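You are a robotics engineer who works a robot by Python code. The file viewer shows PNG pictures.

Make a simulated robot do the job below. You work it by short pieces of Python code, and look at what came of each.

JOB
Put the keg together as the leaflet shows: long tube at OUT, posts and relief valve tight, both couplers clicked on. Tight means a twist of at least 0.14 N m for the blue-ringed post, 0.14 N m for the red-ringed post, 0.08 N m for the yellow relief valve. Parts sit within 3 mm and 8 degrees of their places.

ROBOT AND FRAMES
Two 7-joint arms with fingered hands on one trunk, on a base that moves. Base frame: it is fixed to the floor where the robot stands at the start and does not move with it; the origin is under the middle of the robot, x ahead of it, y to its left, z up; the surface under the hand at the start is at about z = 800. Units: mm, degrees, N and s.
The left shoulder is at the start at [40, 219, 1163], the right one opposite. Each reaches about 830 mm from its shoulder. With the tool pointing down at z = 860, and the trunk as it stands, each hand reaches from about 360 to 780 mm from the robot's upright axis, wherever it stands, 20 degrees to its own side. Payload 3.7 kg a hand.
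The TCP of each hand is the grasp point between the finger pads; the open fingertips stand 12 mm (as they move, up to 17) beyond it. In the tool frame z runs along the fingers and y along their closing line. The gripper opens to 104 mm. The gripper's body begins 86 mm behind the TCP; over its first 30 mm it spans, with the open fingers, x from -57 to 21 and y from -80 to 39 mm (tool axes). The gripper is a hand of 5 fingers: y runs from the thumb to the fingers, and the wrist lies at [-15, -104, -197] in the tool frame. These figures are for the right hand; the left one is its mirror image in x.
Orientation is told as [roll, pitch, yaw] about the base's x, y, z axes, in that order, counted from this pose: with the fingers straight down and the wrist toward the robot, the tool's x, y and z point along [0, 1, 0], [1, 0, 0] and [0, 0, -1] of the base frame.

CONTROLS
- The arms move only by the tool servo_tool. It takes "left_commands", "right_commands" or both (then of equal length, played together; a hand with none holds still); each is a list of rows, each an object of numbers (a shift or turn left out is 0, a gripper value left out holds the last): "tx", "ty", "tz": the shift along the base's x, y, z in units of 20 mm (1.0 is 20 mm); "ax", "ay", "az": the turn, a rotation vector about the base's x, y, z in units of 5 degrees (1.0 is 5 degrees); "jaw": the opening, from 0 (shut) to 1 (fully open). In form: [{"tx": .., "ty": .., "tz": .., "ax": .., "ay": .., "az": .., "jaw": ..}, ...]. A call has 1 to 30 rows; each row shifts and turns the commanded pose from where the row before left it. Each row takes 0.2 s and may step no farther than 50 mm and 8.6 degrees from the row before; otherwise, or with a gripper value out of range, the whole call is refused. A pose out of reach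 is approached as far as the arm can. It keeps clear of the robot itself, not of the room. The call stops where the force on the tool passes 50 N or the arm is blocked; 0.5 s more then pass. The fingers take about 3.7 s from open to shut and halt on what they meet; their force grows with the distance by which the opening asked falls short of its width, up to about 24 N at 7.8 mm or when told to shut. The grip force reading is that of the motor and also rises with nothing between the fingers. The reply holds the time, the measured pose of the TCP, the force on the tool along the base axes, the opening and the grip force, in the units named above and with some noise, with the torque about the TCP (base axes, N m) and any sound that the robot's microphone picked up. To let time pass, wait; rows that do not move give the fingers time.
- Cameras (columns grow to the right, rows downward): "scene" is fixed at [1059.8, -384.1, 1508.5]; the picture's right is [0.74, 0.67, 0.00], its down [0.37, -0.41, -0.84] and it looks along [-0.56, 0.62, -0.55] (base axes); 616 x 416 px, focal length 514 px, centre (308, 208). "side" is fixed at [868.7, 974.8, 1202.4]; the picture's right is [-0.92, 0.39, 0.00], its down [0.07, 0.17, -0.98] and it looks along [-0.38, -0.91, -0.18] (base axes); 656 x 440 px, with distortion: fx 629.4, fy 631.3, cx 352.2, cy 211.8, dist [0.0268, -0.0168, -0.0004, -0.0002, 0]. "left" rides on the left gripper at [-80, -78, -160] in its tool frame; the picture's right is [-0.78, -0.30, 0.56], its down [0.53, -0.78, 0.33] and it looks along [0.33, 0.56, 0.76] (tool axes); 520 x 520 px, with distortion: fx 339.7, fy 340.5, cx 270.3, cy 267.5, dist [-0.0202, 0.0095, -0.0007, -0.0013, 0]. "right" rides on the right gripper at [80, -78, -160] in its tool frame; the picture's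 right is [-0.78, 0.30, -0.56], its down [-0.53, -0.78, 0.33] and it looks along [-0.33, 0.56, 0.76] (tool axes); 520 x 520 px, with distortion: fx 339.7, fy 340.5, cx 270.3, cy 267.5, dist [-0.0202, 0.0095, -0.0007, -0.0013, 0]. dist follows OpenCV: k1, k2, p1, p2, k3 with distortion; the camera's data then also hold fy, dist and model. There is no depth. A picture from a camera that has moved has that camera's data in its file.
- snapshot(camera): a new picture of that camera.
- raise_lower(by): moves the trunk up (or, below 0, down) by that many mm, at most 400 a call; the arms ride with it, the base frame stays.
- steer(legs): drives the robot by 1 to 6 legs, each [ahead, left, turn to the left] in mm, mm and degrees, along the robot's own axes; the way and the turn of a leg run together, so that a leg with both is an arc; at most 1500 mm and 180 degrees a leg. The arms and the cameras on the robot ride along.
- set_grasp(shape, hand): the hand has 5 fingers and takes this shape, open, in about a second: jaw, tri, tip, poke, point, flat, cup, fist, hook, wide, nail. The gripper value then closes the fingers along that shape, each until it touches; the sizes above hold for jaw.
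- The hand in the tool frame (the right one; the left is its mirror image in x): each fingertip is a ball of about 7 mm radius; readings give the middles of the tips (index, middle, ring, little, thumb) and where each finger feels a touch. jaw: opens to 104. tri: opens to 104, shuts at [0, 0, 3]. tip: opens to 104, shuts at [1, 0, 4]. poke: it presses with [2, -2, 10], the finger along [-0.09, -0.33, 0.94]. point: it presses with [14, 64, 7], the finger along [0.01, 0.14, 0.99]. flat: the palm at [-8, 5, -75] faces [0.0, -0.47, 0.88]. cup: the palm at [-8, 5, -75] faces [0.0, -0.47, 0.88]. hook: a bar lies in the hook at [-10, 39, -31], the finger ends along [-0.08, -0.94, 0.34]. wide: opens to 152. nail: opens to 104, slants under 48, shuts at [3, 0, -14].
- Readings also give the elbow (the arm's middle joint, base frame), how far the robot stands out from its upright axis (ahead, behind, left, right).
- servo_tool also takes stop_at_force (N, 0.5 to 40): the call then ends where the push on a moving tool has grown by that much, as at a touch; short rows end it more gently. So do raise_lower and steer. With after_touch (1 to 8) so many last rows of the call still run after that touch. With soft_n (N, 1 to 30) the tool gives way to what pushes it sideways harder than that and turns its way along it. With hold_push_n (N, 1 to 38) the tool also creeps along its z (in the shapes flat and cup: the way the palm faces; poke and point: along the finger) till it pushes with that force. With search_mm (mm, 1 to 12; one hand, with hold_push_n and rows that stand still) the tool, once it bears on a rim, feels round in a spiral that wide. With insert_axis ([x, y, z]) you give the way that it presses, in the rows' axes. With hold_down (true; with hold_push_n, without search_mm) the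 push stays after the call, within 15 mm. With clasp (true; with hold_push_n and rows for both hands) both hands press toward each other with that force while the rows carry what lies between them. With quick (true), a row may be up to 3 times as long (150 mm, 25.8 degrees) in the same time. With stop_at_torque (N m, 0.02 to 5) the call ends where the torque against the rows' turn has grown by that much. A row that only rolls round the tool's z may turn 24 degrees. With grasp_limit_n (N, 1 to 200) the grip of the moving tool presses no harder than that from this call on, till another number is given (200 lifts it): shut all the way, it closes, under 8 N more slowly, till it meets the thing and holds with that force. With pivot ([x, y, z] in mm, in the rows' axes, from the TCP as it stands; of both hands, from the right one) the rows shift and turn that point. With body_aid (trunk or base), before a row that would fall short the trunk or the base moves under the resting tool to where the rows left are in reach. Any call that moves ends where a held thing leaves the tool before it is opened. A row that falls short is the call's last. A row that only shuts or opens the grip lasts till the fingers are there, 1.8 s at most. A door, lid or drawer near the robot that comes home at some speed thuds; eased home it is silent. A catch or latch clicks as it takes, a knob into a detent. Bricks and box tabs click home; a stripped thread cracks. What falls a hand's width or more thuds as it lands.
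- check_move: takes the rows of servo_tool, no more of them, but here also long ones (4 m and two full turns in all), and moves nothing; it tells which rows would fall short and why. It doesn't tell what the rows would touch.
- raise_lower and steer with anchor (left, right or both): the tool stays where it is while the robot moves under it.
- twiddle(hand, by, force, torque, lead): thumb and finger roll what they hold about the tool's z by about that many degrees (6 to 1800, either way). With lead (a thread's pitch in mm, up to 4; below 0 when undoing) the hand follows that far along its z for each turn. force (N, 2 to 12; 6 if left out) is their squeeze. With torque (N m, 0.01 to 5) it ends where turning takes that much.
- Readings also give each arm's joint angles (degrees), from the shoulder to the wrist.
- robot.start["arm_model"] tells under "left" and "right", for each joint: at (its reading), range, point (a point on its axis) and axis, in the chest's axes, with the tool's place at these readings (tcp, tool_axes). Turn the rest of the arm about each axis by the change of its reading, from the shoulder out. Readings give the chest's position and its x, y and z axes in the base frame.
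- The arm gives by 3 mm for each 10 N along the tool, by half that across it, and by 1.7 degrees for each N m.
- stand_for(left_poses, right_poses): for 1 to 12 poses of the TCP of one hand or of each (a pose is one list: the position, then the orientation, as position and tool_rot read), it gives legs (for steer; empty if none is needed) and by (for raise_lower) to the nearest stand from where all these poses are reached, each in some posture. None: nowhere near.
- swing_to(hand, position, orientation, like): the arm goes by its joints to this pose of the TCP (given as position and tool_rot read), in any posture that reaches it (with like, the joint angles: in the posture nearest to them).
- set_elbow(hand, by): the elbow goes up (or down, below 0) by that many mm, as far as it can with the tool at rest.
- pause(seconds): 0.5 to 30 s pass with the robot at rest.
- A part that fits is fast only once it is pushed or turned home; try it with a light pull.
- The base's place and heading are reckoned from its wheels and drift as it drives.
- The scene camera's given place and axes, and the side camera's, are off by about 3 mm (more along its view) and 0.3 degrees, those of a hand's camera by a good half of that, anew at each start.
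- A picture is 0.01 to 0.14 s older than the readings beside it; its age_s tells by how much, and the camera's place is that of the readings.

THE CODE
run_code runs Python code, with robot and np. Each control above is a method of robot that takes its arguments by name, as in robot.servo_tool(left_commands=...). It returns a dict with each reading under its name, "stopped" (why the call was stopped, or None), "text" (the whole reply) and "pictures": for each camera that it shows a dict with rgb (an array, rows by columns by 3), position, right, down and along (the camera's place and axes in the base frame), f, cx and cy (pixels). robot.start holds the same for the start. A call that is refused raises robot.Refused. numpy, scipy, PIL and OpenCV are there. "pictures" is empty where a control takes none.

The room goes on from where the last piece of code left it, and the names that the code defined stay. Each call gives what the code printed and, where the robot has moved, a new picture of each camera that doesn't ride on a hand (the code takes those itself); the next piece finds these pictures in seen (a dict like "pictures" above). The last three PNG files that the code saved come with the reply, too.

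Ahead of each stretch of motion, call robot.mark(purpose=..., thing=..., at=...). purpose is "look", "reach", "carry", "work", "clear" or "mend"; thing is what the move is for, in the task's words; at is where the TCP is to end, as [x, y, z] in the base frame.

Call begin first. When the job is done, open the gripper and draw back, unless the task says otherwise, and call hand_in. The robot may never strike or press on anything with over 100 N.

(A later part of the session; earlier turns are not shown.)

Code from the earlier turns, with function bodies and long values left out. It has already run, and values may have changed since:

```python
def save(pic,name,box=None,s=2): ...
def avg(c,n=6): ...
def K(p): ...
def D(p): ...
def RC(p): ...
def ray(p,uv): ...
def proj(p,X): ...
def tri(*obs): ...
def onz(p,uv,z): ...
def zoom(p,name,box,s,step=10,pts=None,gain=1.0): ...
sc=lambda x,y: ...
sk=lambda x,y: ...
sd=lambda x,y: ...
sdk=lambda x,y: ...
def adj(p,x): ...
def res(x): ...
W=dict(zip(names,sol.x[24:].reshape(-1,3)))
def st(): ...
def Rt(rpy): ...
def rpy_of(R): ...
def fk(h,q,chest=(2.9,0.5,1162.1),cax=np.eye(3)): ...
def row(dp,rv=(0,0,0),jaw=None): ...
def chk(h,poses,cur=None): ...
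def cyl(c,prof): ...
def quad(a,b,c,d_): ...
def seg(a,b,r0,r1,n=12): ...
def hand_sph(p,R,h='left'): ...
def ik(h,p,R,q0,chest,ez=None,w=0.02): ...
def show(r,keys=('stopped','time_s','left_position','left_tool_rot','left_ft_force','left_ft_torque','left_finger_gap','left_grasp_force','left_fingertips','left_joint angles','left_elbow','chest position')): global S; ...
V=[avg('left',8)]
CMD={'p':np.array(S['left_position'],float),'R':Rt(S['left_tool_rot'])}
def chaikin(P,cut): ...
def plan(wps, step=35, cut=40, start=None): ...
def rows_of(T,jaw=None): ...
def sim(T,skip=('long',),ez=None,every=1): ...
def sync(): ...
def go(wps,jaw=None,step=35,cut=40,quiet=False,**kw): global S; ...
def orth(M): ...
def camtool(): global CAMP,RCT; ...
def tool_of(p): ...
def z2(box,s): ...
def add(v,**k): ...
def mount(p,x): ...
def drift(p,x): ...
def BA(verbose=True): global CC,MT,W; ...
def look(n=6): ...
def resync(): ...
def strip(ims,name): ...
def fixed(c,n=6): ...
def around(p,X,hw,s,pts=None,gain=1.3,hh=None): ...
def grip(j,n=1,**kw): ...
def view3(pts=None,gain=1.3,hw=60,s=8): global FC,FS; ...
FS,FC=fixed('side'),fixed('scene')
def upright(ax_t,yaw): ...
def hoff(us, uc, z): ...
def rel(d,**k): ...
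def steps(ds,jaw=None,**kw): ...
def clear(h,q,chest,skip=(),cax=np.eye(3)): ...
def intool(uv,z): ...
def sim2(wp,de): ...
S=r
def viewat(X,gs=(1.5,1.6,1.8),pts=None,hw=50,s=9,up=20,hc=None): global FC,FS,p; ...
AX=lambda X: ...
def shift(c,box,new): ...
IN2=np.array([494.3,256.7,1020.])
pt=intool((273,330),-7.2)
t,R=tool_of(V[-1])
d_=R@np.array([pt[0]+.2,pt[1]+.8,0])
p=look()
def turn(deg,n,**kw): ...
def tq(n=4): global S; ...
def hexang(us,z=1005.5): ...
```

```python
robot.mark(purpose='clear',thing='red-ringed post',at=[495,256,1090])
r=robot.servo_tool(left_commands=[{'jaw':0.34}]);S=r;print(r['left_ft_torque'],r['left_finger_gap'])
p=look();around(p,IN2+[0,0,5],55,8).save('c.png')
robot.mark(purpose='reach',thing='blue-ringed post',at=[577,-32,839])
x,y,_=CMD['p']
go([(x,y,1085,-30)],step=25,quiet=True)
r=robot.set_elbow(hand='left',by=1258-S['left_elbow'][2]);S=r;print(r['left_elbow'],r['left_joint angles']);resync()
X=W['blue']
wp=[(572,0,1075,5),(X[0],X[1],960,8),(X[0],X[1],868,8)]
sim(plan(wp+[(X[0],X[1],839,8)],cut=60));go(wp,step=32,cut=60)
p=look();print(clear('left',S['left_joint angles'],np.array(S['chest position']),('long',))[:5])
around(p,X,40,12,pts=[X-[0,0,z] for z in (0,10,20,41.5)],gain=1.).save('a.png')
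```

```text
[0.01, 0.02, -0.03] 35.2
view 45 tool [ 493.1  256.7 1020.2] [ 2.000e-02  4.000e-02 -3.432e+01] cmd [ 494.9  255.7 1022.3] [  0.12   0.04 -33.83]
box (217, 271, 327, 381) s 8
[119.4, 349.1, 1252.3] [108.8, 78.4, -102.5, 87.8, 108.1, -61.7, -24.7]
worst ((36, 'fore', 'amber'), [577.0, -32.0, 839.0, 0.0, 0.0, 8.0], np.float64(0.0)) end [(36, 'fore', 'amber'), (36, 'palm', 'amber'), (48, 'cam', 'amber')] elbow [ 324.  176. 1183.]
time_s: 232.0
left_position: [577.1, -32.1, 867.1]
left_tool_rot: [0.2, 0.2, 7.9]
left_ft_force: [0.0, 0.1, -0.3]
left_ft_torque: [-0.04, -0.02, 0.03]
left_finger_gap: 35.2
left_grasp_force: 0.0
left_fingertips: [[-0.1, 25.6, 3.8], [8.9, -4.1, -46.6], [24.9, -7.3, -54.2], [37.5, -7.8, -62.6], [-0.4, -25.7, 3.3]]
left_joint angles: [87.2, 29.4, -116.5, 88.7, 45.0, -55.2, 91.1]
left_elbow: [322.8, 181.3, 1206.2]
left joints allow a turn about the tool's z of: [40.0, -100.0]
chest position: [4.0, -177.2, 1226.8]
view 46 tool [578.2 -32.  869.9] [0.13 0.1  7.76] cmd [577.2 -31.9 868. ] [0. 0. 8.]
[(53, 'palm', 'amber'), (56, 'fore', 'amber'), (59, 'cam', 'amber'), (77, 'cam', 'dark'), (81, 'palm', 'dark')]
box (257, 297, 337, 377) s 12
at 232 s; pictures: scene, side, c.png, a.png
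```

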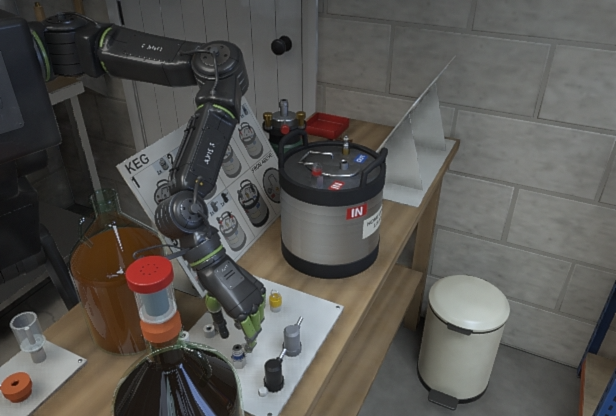

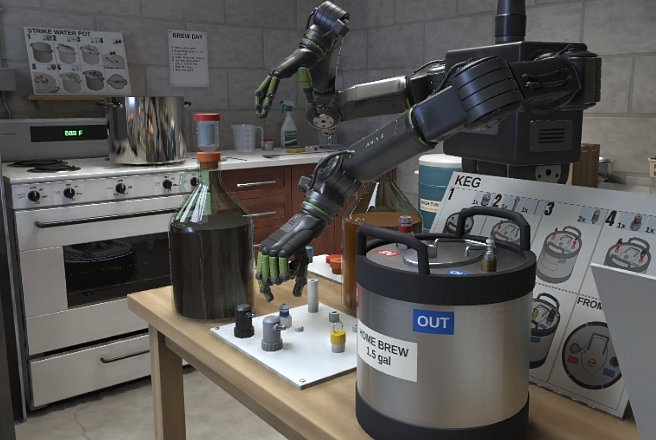

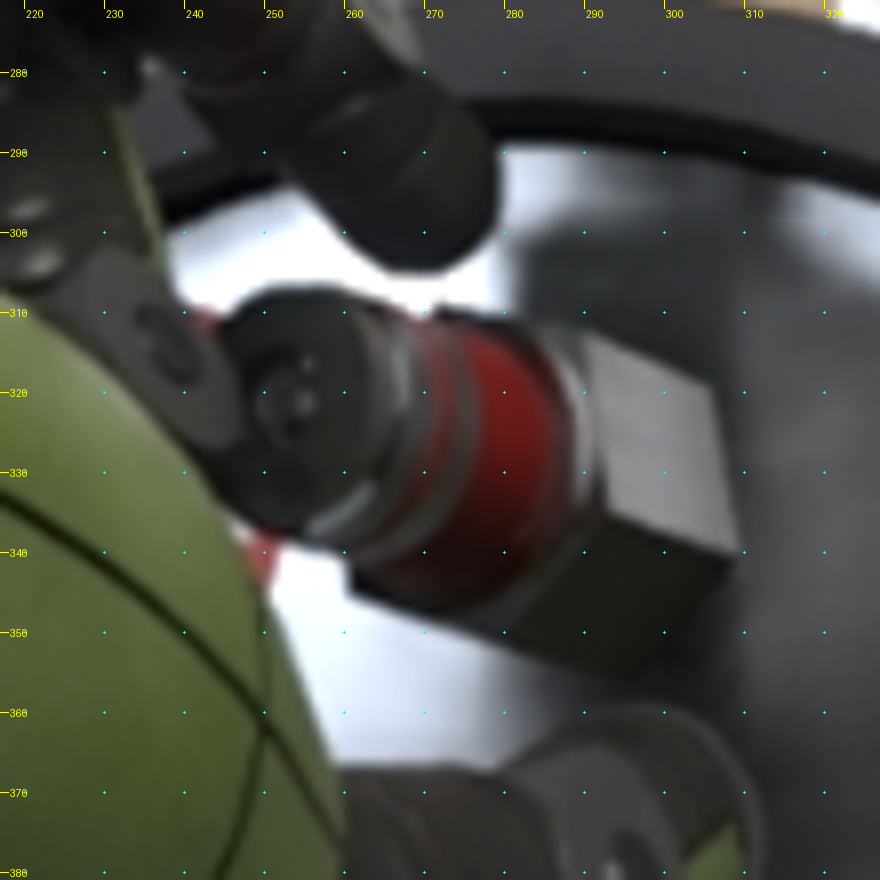

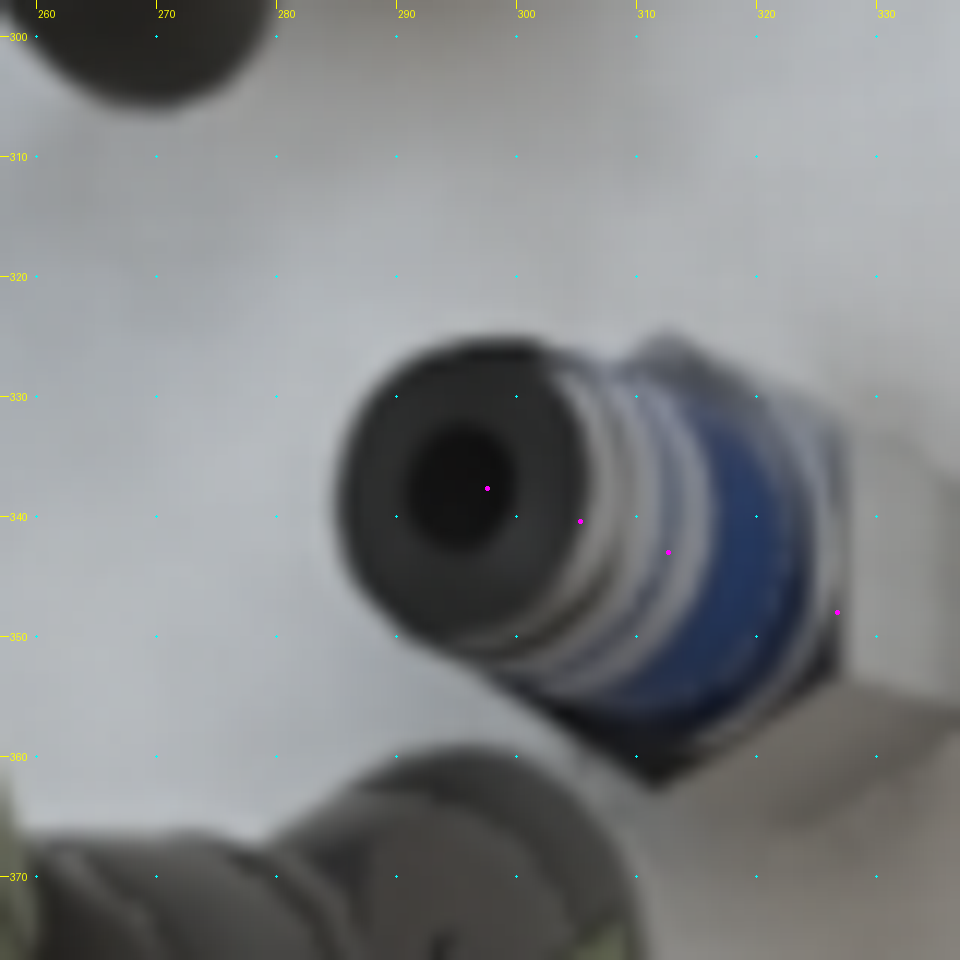

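```python
GC=np.array([0,-.8,0])
pt=intool((295.4,337.8),19.8);t,R=tool_of(V[-1]);d_=R@(pt-GC);d_[2]=-29.5;print(pt,d_)
rel(d_,step=12,stop_at_force=4,quiet=True,jaw=0.29)
p=view3(gain=1.2,hw=45,s=11)
```

```text
[ 0.8 -1.1 19.8] [ -0.44636997   0.79205427 -29.5       ]
view 47 tool [577.5 -31.7 839. ] [0.2  0.12 8.3 ] cmd [576.7 -31.1 838.5] [0. 0. 8.]
box (233, 284, 323, 374) s 11
box (254, 269, 314, 349) s 10
box (207, 311, 267, 391) s 10
at 234 s; pictures: scene, side, a.png, b.png
```

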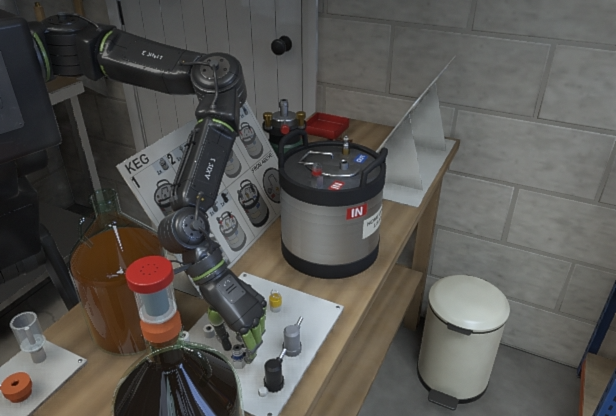

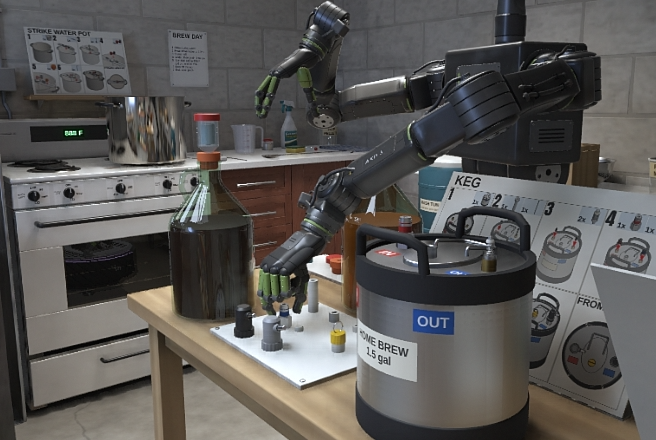

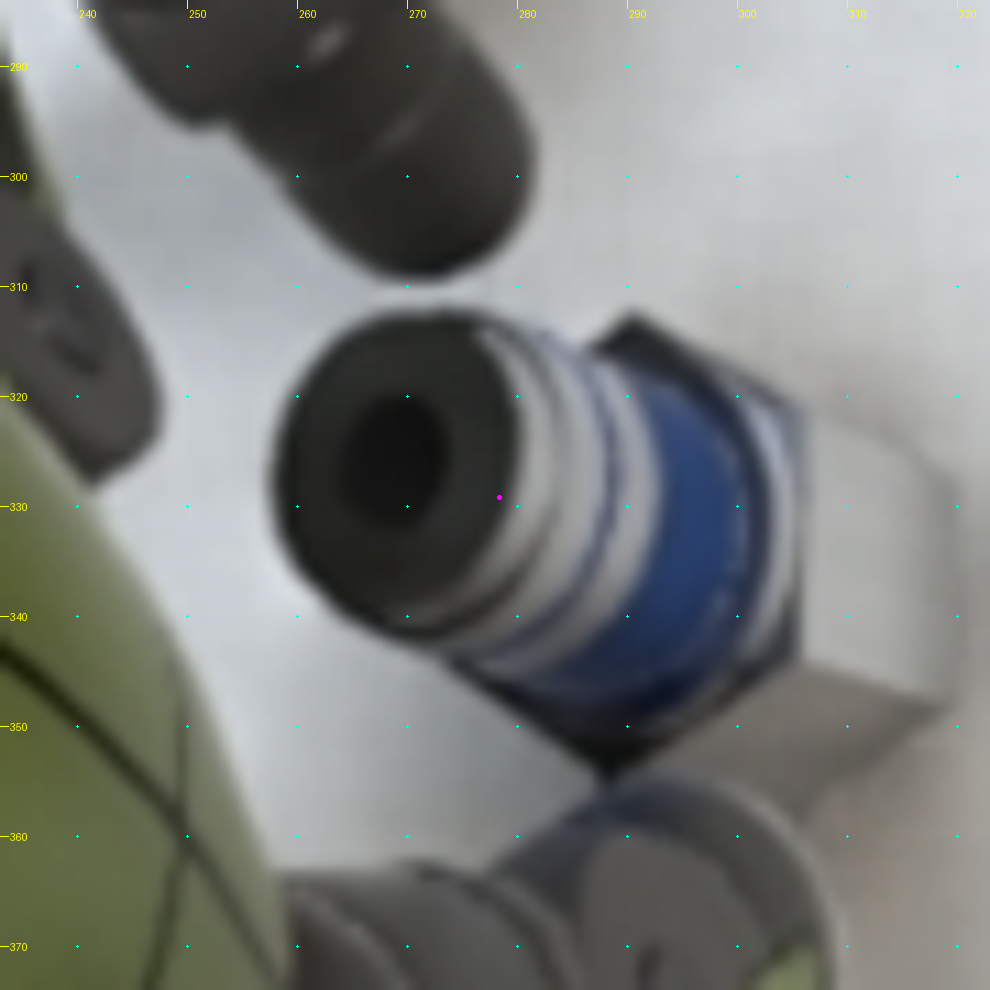

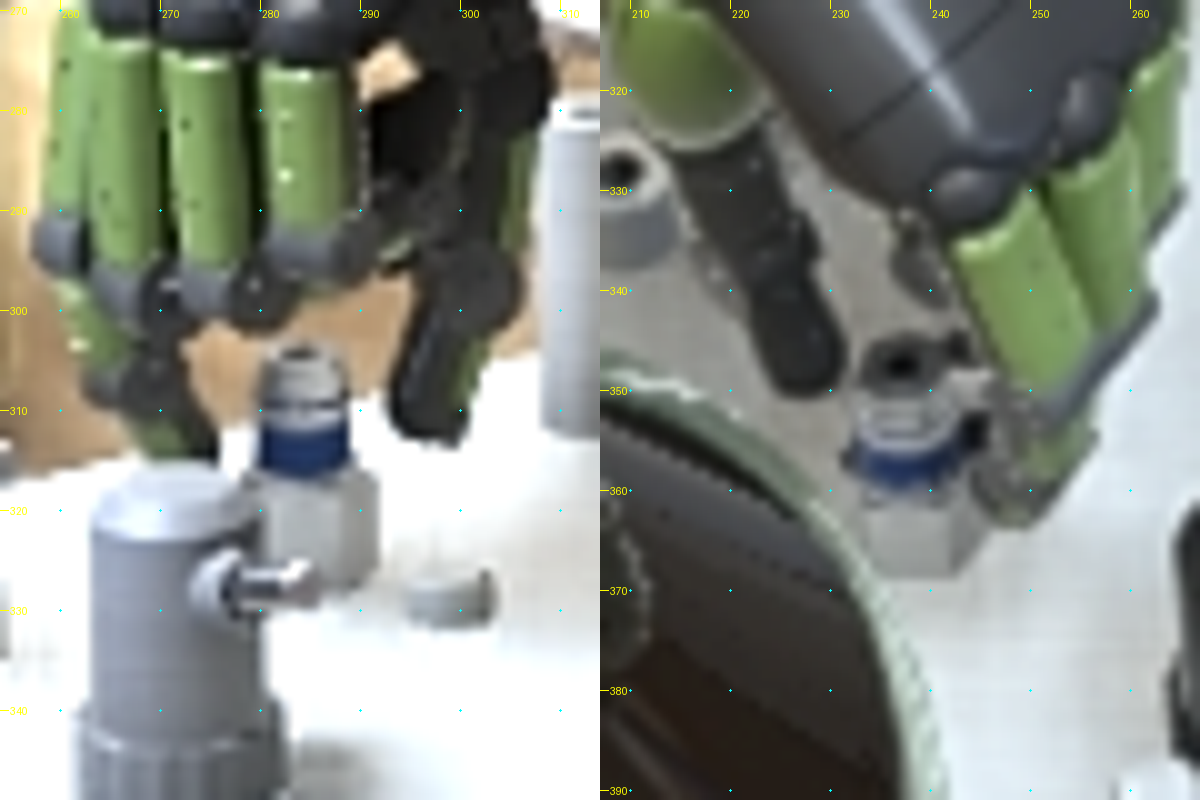

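```python
grip(0,1,grasp_limit_n=7)
robot.mark(purpose='carry',thing='blue-ringed post',at=[456,392,1041])
if 'left_touch' in S: rel([0,0,45],step=10)
p=view3(gain=1.2,hw=45,s=11)
strip([around(FS,W['OUT']+[0,0,10],25,12,hh=30,pts=AX(W['OUT']),gain=1.6),around(FC,W['OUT']+[0,0,-10],25,12,hh=30,pts=AX(W['OUT'])+[W['REL']],gain=1.8)],'c.png')
```

```text
time_s: 235.2
left_position: [577.4, -31.8, 836.6]
left_tool_rot: [0.2, 0.2, 8.3]
left_ft_force: [-0.4, 1.1, 0.5]
left_mean force: [0.21, 0.15, 0.07]
left_ft_torque: [-0.04, 0.03, -0.03]
left_finger_gap: 12.4
left_grasp_force: 6.4
left_fingertips: [[-0.5, 12.7, 4.3], [8.0, -2.8, -50.4], [25.1, -7.0, -58.9], [36.5, -8.4, -66.0], [-0.5, -14.2, 3.0]]
left_touch: [[-0.4, 8.3, 4.3], -, -, -, [-0.7, -8.1, 2.6]]
left_joint angles: [83.2, 28.3, -116.4, 85.6, 41.7, -53.8, 92.8]
left_elbow: [321.8, 176.9, 1184.1]
left joints allow a turn about the tool's z of: [40.0, -100.0]
chest position: [4.0, -177.2, 1226.8]
time_s: 236.9
left_position: [575.9, -31.7, 881.6]
left_tool_rot: [0.2, 0.2, 8.3]
left_ft_force: [0.0, -0.4, -0.5]
left_ft_torque: [0.01, 0.01, 0.0]
left_finger_gap: 12.0
left_grasp_force: 7.7
left_fingertips: [[-1.0, 13.3, 4.0], [8.1, -1.8, -58.0], [25.1, -4.7, -65.2], [36.8, -5.9, -69.9], [-0.5, -14.2, 3.0]]
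left_touch: [[0.1, 7.7, 4.2], -, -, -, [-0.8, -7.9, 2.6]]
left_joint angles: [87.7, 30.3, -115.1, 90.0, 45.7, -56.8, 90.3]
left_elbow: [320.8, 185.9, 1209.3]
left joints allow a turn about the tool's z of: [40.0, -100.0]
chest position: [3.6, -178.9, 1230.7]
view 48 tool [576.5 -30.4 882.1] [0.06 0.2  8.37] cmd [576.7 -31.1 883.5] [0. 0. 8.]
box (233, 284, 323, 374) s 11
box (254, 245, 314, 325) s 10
box (205, 292, 265, 372) s 10
box (465, 220, 515, 280) s 12
box (320, 120, 370, 180) s 12
at 237 s; pictures: scene, side, a.png, b.png, c.png
```

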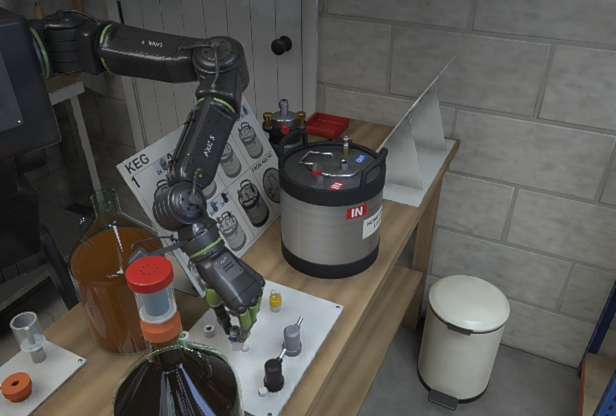

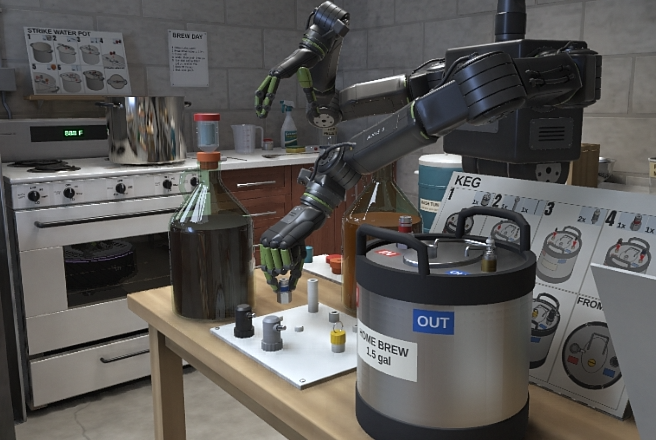

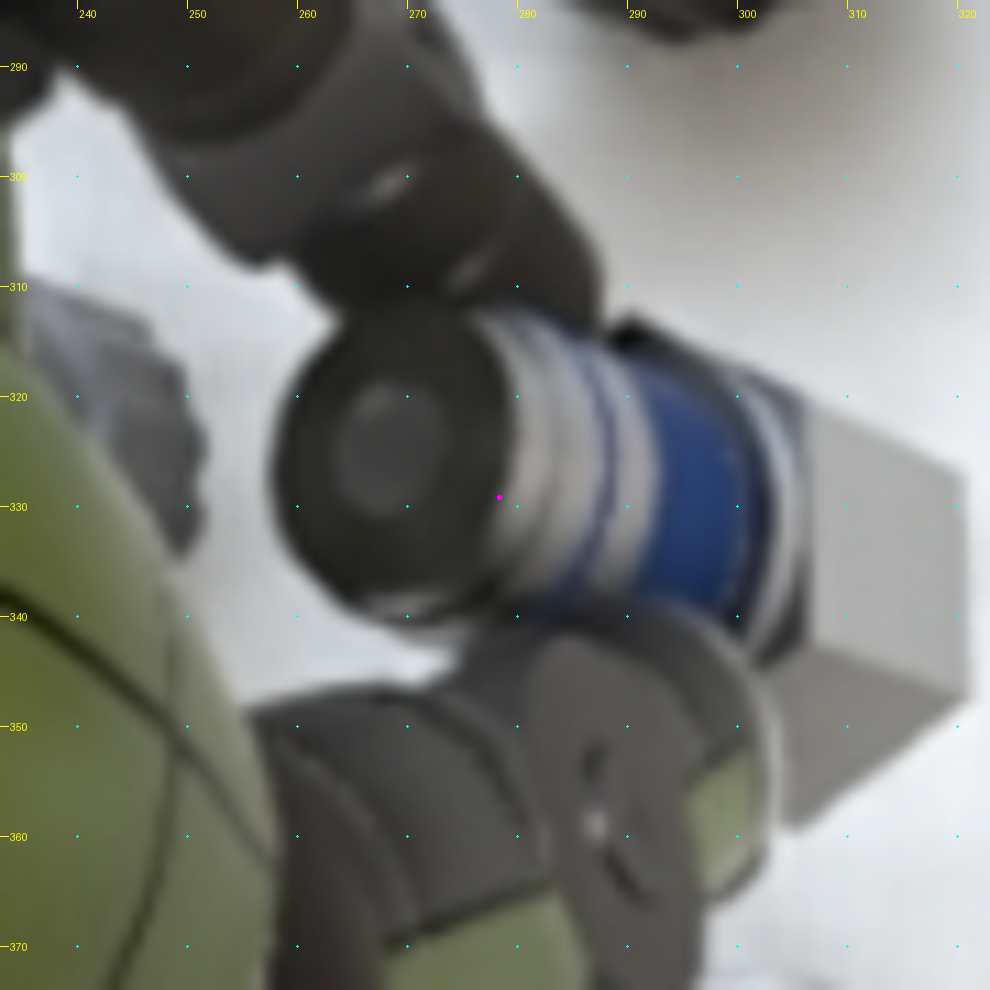

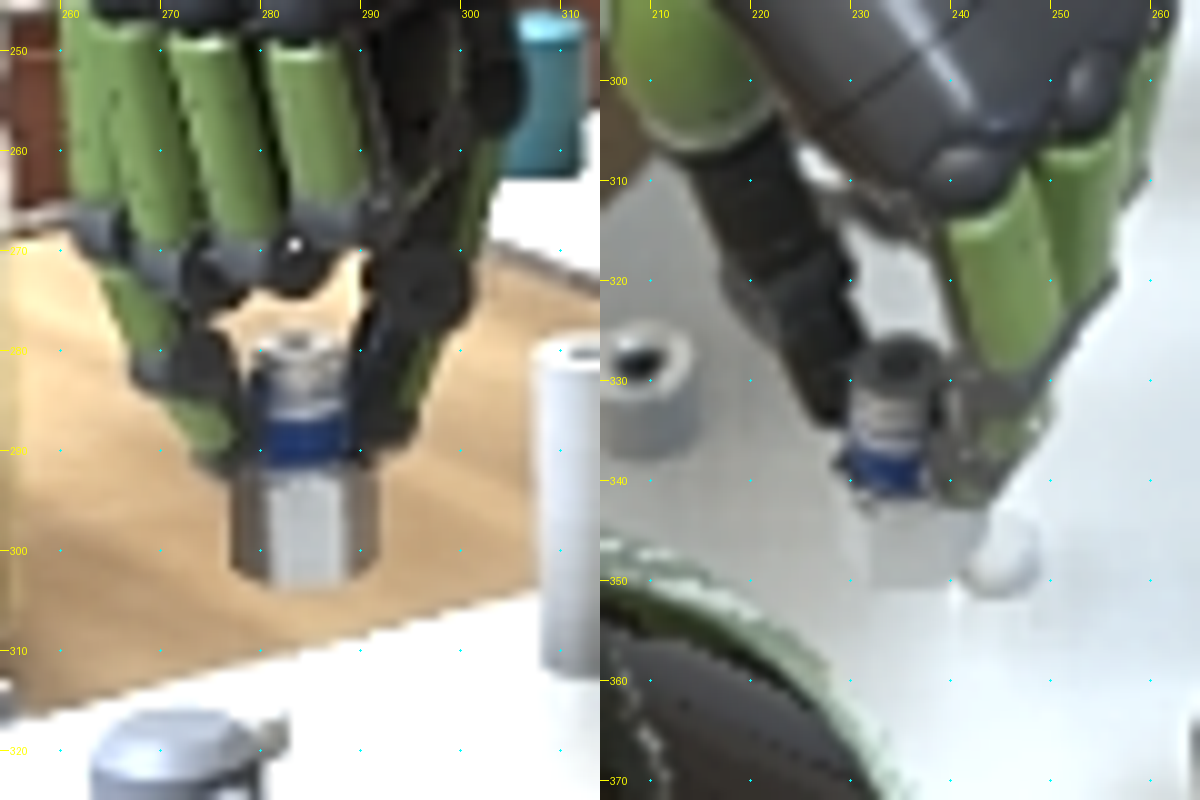

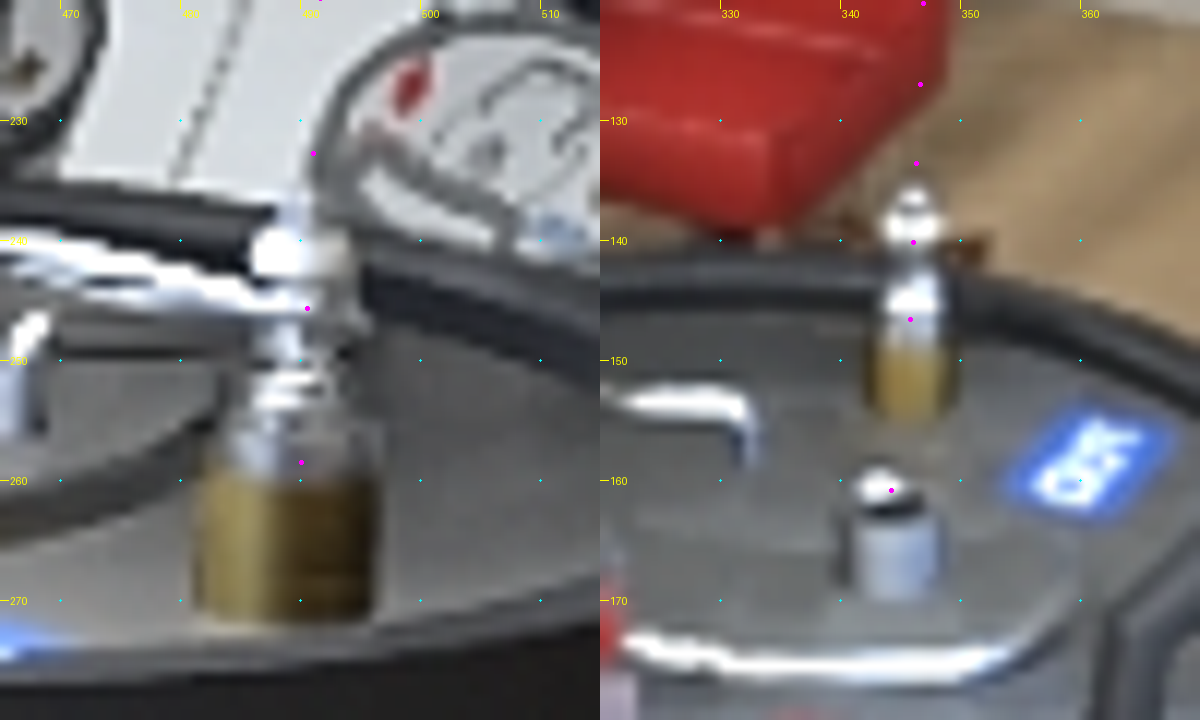

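```python
OUT2=np.array([455.8,392.9,1020.]);x,y,_=CMD['p']
wp=[(x-3,y+10,1010,6),(540,140,1118,-5),(457,392.3,1115,-15),(457,392.3,1084,-15)]
sim(plan(wp));go(wp,step=32,cut=55)
viewat(OUT2,gs=(1.1,1.5,1.8),pts=AX(OUT2),up=30,hc=OUT2+[0,0,35])
```

```text
worst ((61, 'palm', 'amber'), [577.0, -31.0, 884.0, 0.0, 0.0, 8.0], np.float64(0.0)) end [(81, 'fing', 'handles'), (112, 'fing', 'keg'), (112, 'palm', 'handles')] elbow [  80.  355. 1242.]
time_s: 241.9
left_position: [456.4, 393.3, 1081.9]
left_tool_rot: [0.0, -0.1, -14.8]
left_ft_force: [-0.5, 0.5, 0.0]
left_ft_torque: [0.02, -0.05, 0.01]
left_finger_gap: 9.3
left_grasp_force: 6.7
left_fingertips: [[-1.0, 13.3, 4.0], [8.1, -1.8, -58.0], [25.1, -4.7, -65.2], [36.8, -5.9, -69.9], [-1.0, -13.5, 2.3]]
left_touch: [[-0.9, 7.9, 3.4], -, -, -, [-2.7, -8.1, 2.2]]
left_joint angles: [109.9, 86.4, -101.5, 75.7, 105.9, -65.1, -28.5]
left_elbow: [75.5, 356.2, 1239.0]
left joints allow a turn about the tool's z of: [60.0, -180.0]
chest position: [2.8, -176.2, 1228.8]
view 49 tool [ 456.3  393.1 1082.6] [-1.000e-02  4.000e-02 -1.479e+01] cmd [ 457.   392.3 1084. ] [  0.   0. -15.]
box (252, 288, 352, 388) s 9
box (465, 192, 515, 272) s 12
box (321, 93, 371, 173) s 12
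at 242 s; pictures: scene, side, a.png, b.png
```

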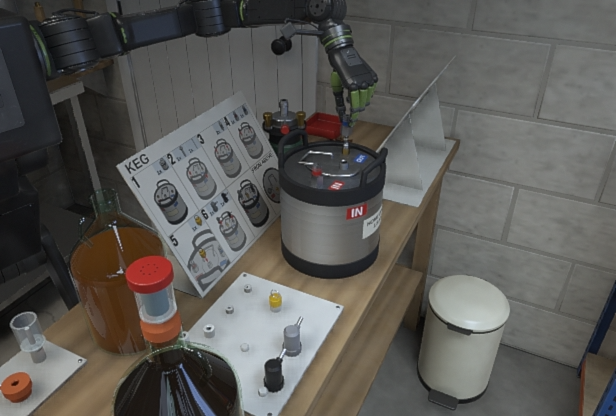

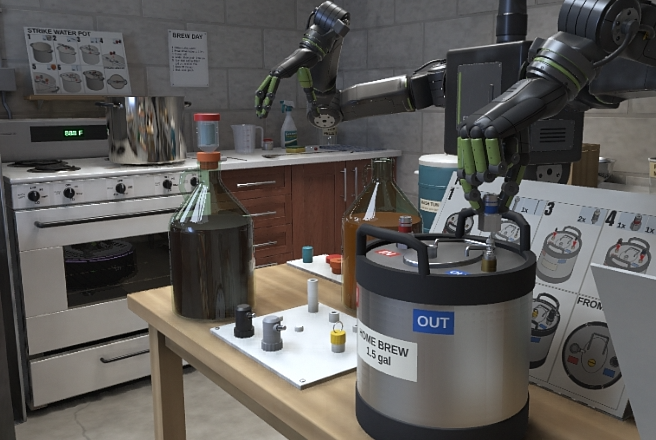

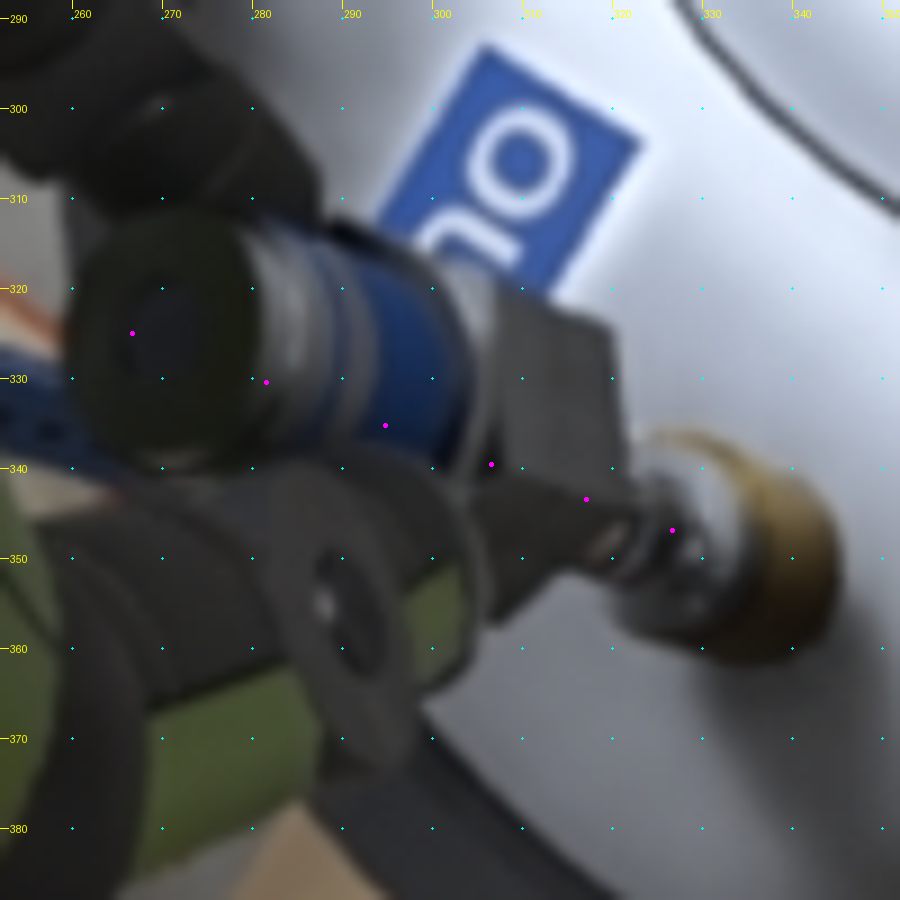

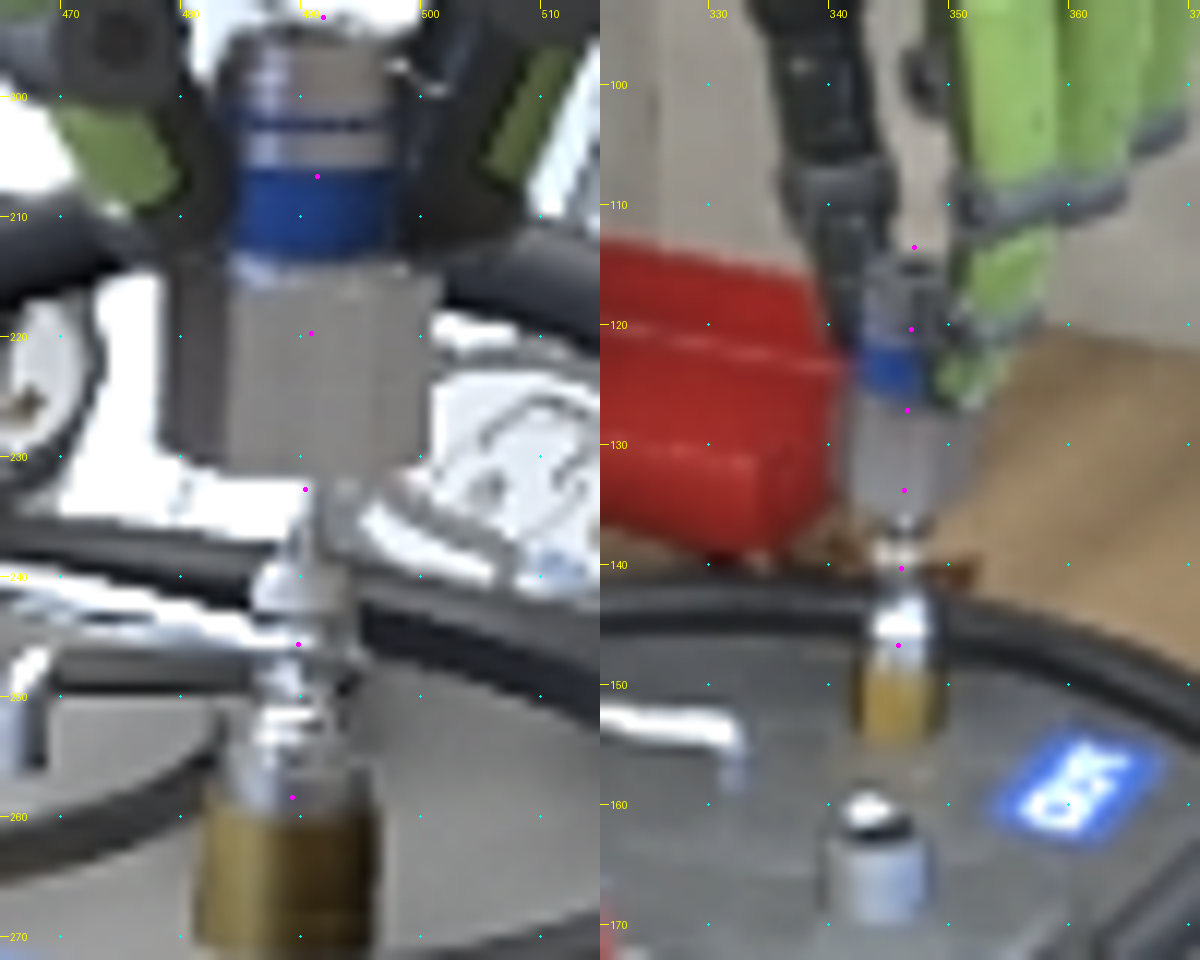

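```python
steps([(-1.1,.6,-1),(0,0,-3),(0,0,-4),(0,0,-5),(0,0,-5),(0,0,-4),(0,0,-3),(0,0,-2)]+[(0,0,-1.5)]*12,stop_at_force=2.5)
viewat(OUT2,gs=(1.1,1.5,1.8),pts=AX(OUT2),up=15,hc=OUT2+[0,0,15])
```

```text
time_s: 246.6
left_position: [457.2, 393.7, 1039.8]
left_tool_rot: [0.0, -0.1, -14.9]
left_ft_force: [-0.1, -0.8, 1.0]
left_ft_torque: [-0.02, 0.01, 0.02]
left_finger_gap: 10.1
left_grasp_force: 6.9
left_fingertips: [[-1.0, 13.3, 4.0], [8.1, -1.8, -58.0], [25.1, -4.7, -65.2], [36.8, -5.9, -69.9], [-1.0, -13.5, 2.3]]
left_touch: [[-1.2, 7.8, 3.8], -, -, -, [-1.3, -7.7, 2.3]]
left_joint angles: [104.5, 87.2, -103.4, 76.3, 108.5, -58.2, -31.1]
left_elbow: [78.0, 356.1, 1229.9]
left joints allow a turn about the tool's z of: [60.0, -180.0]
chest position: [2.6, -176.5, 1228.8]
stopped in row 20 (left hand): the force on the tool changed by as much as was asked; the commanded pose now lies on the row's line, as far along as the tool got
view 50 tool [ 456.3  394.1 1039.8] [ -0.12  -0.04 -14.8 ] cmd [ 456.3  394.1 1039.8] [ -0.12  -0.04 -14.8 ]
box (234, 280, 334, 380) s 9
box (464, 205, 514, 285) s 12
box (321, 100, 371, 180) s 12
at 247 s; pictures: scene, side, a.png, b.png
```

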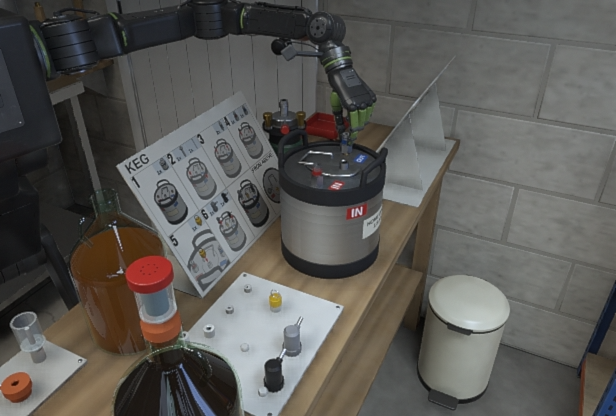

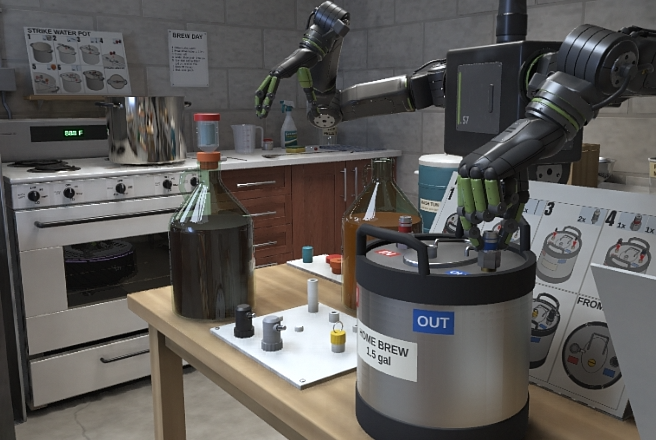

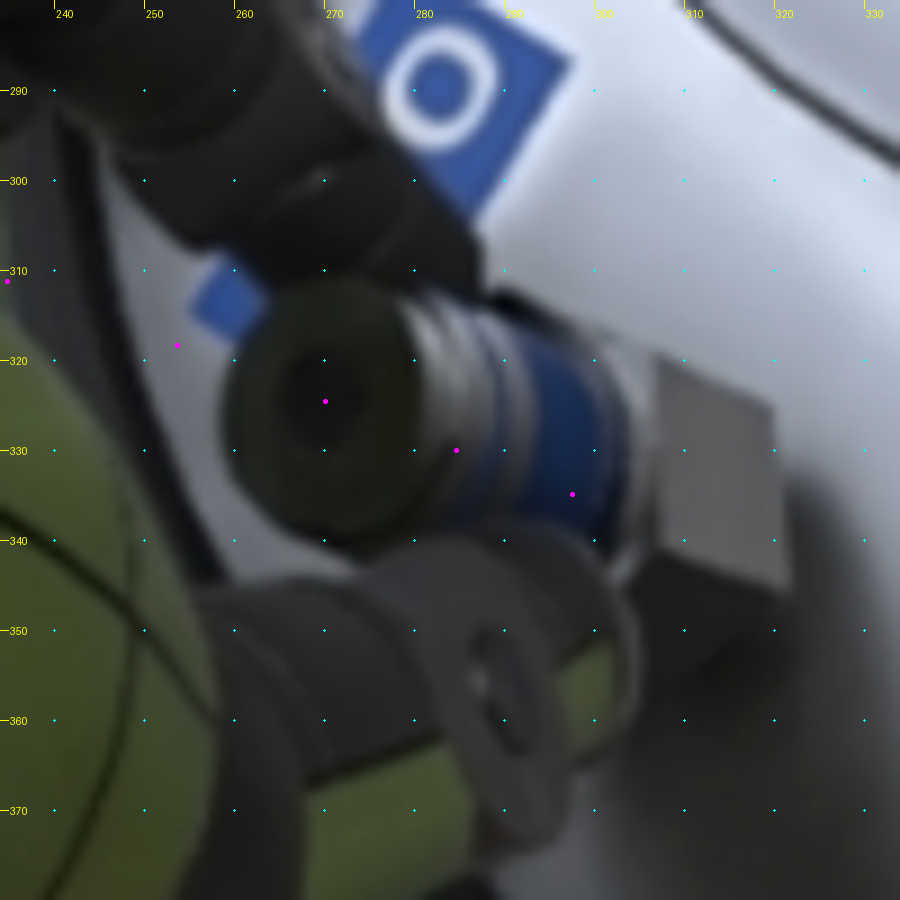

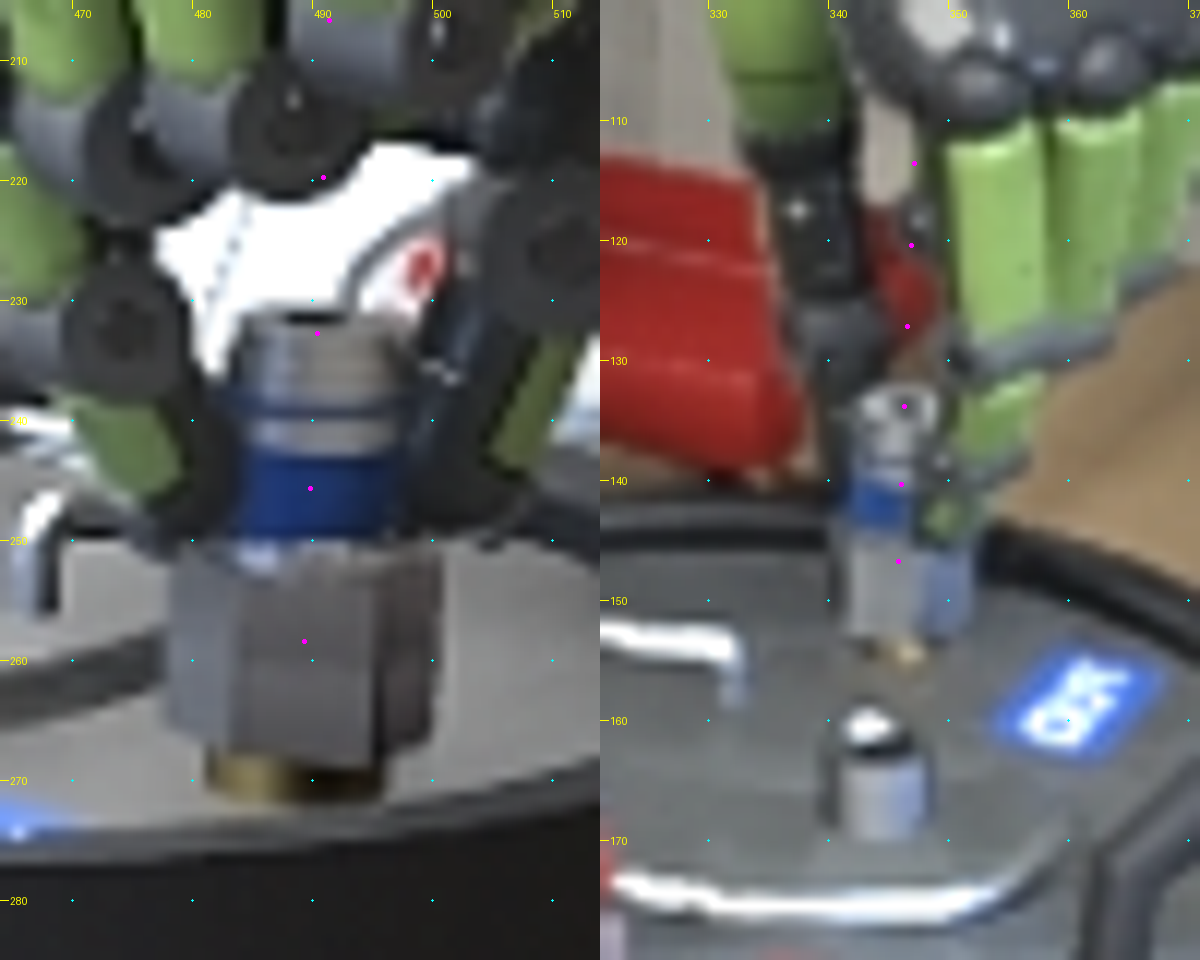

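```python
robot.mark(purpose='work',thing='blue-ringed post',at=[456,394,1036])
r=robot.twiddle(hand='left',by=900,force=10,lead=1.6);show(r);resync()
viewat(OUT2,gs=(1.1,1.5,1.8),pts=AX(OUT2),up=15,hc=OUT2+[0,0,15])
```

```text
time_s: 298.1
left_position: [455.7, 395.0, 1038.9]
left_tool_rot: [0.0, -0.1, -14.8]
left_ft_force: [0.3, -0.2, 0.2]
left_ft_torque: [-0.01, 0.0, 0.01]
left_finger_gap: 19.6
left_grasp_force: 0.0
left_fingertips: [[-1.9, 18.3, 3.5], [7.7, -3.2, -52.0], [24.4, -6.9, -59.1], [37.7, -7.2, -65.2], [0.9, -18.1, 3.4]]
left_joint angles: [104.2, 87.3, -103.5, 76.4, 108.6, -57.9, -31.2]
left_elbow: [78.0, 356.1, 1229.9]
chest position: [2.8, -176.2, 1228.8]
fingers rolled: 890.0
strokes: 26
stopped: it turns too hard, or the strokes slip, at about 0.08 N m
view 51 tool [ 457.5  393.9 1038.9] [-1.00e-02  4.00e-02 -1.49e+01] cmd [ 457.5  393.9 1038.9] [-1.00e-02  4.00e-02 -1.49e+01]
box (234, 281, 334, 381) s 9
box (464, 205, 514, 285) s 12
box (321, 100, 371, 180) s 12
at 298 s; pictures: scene, side, a.png, b.png
```

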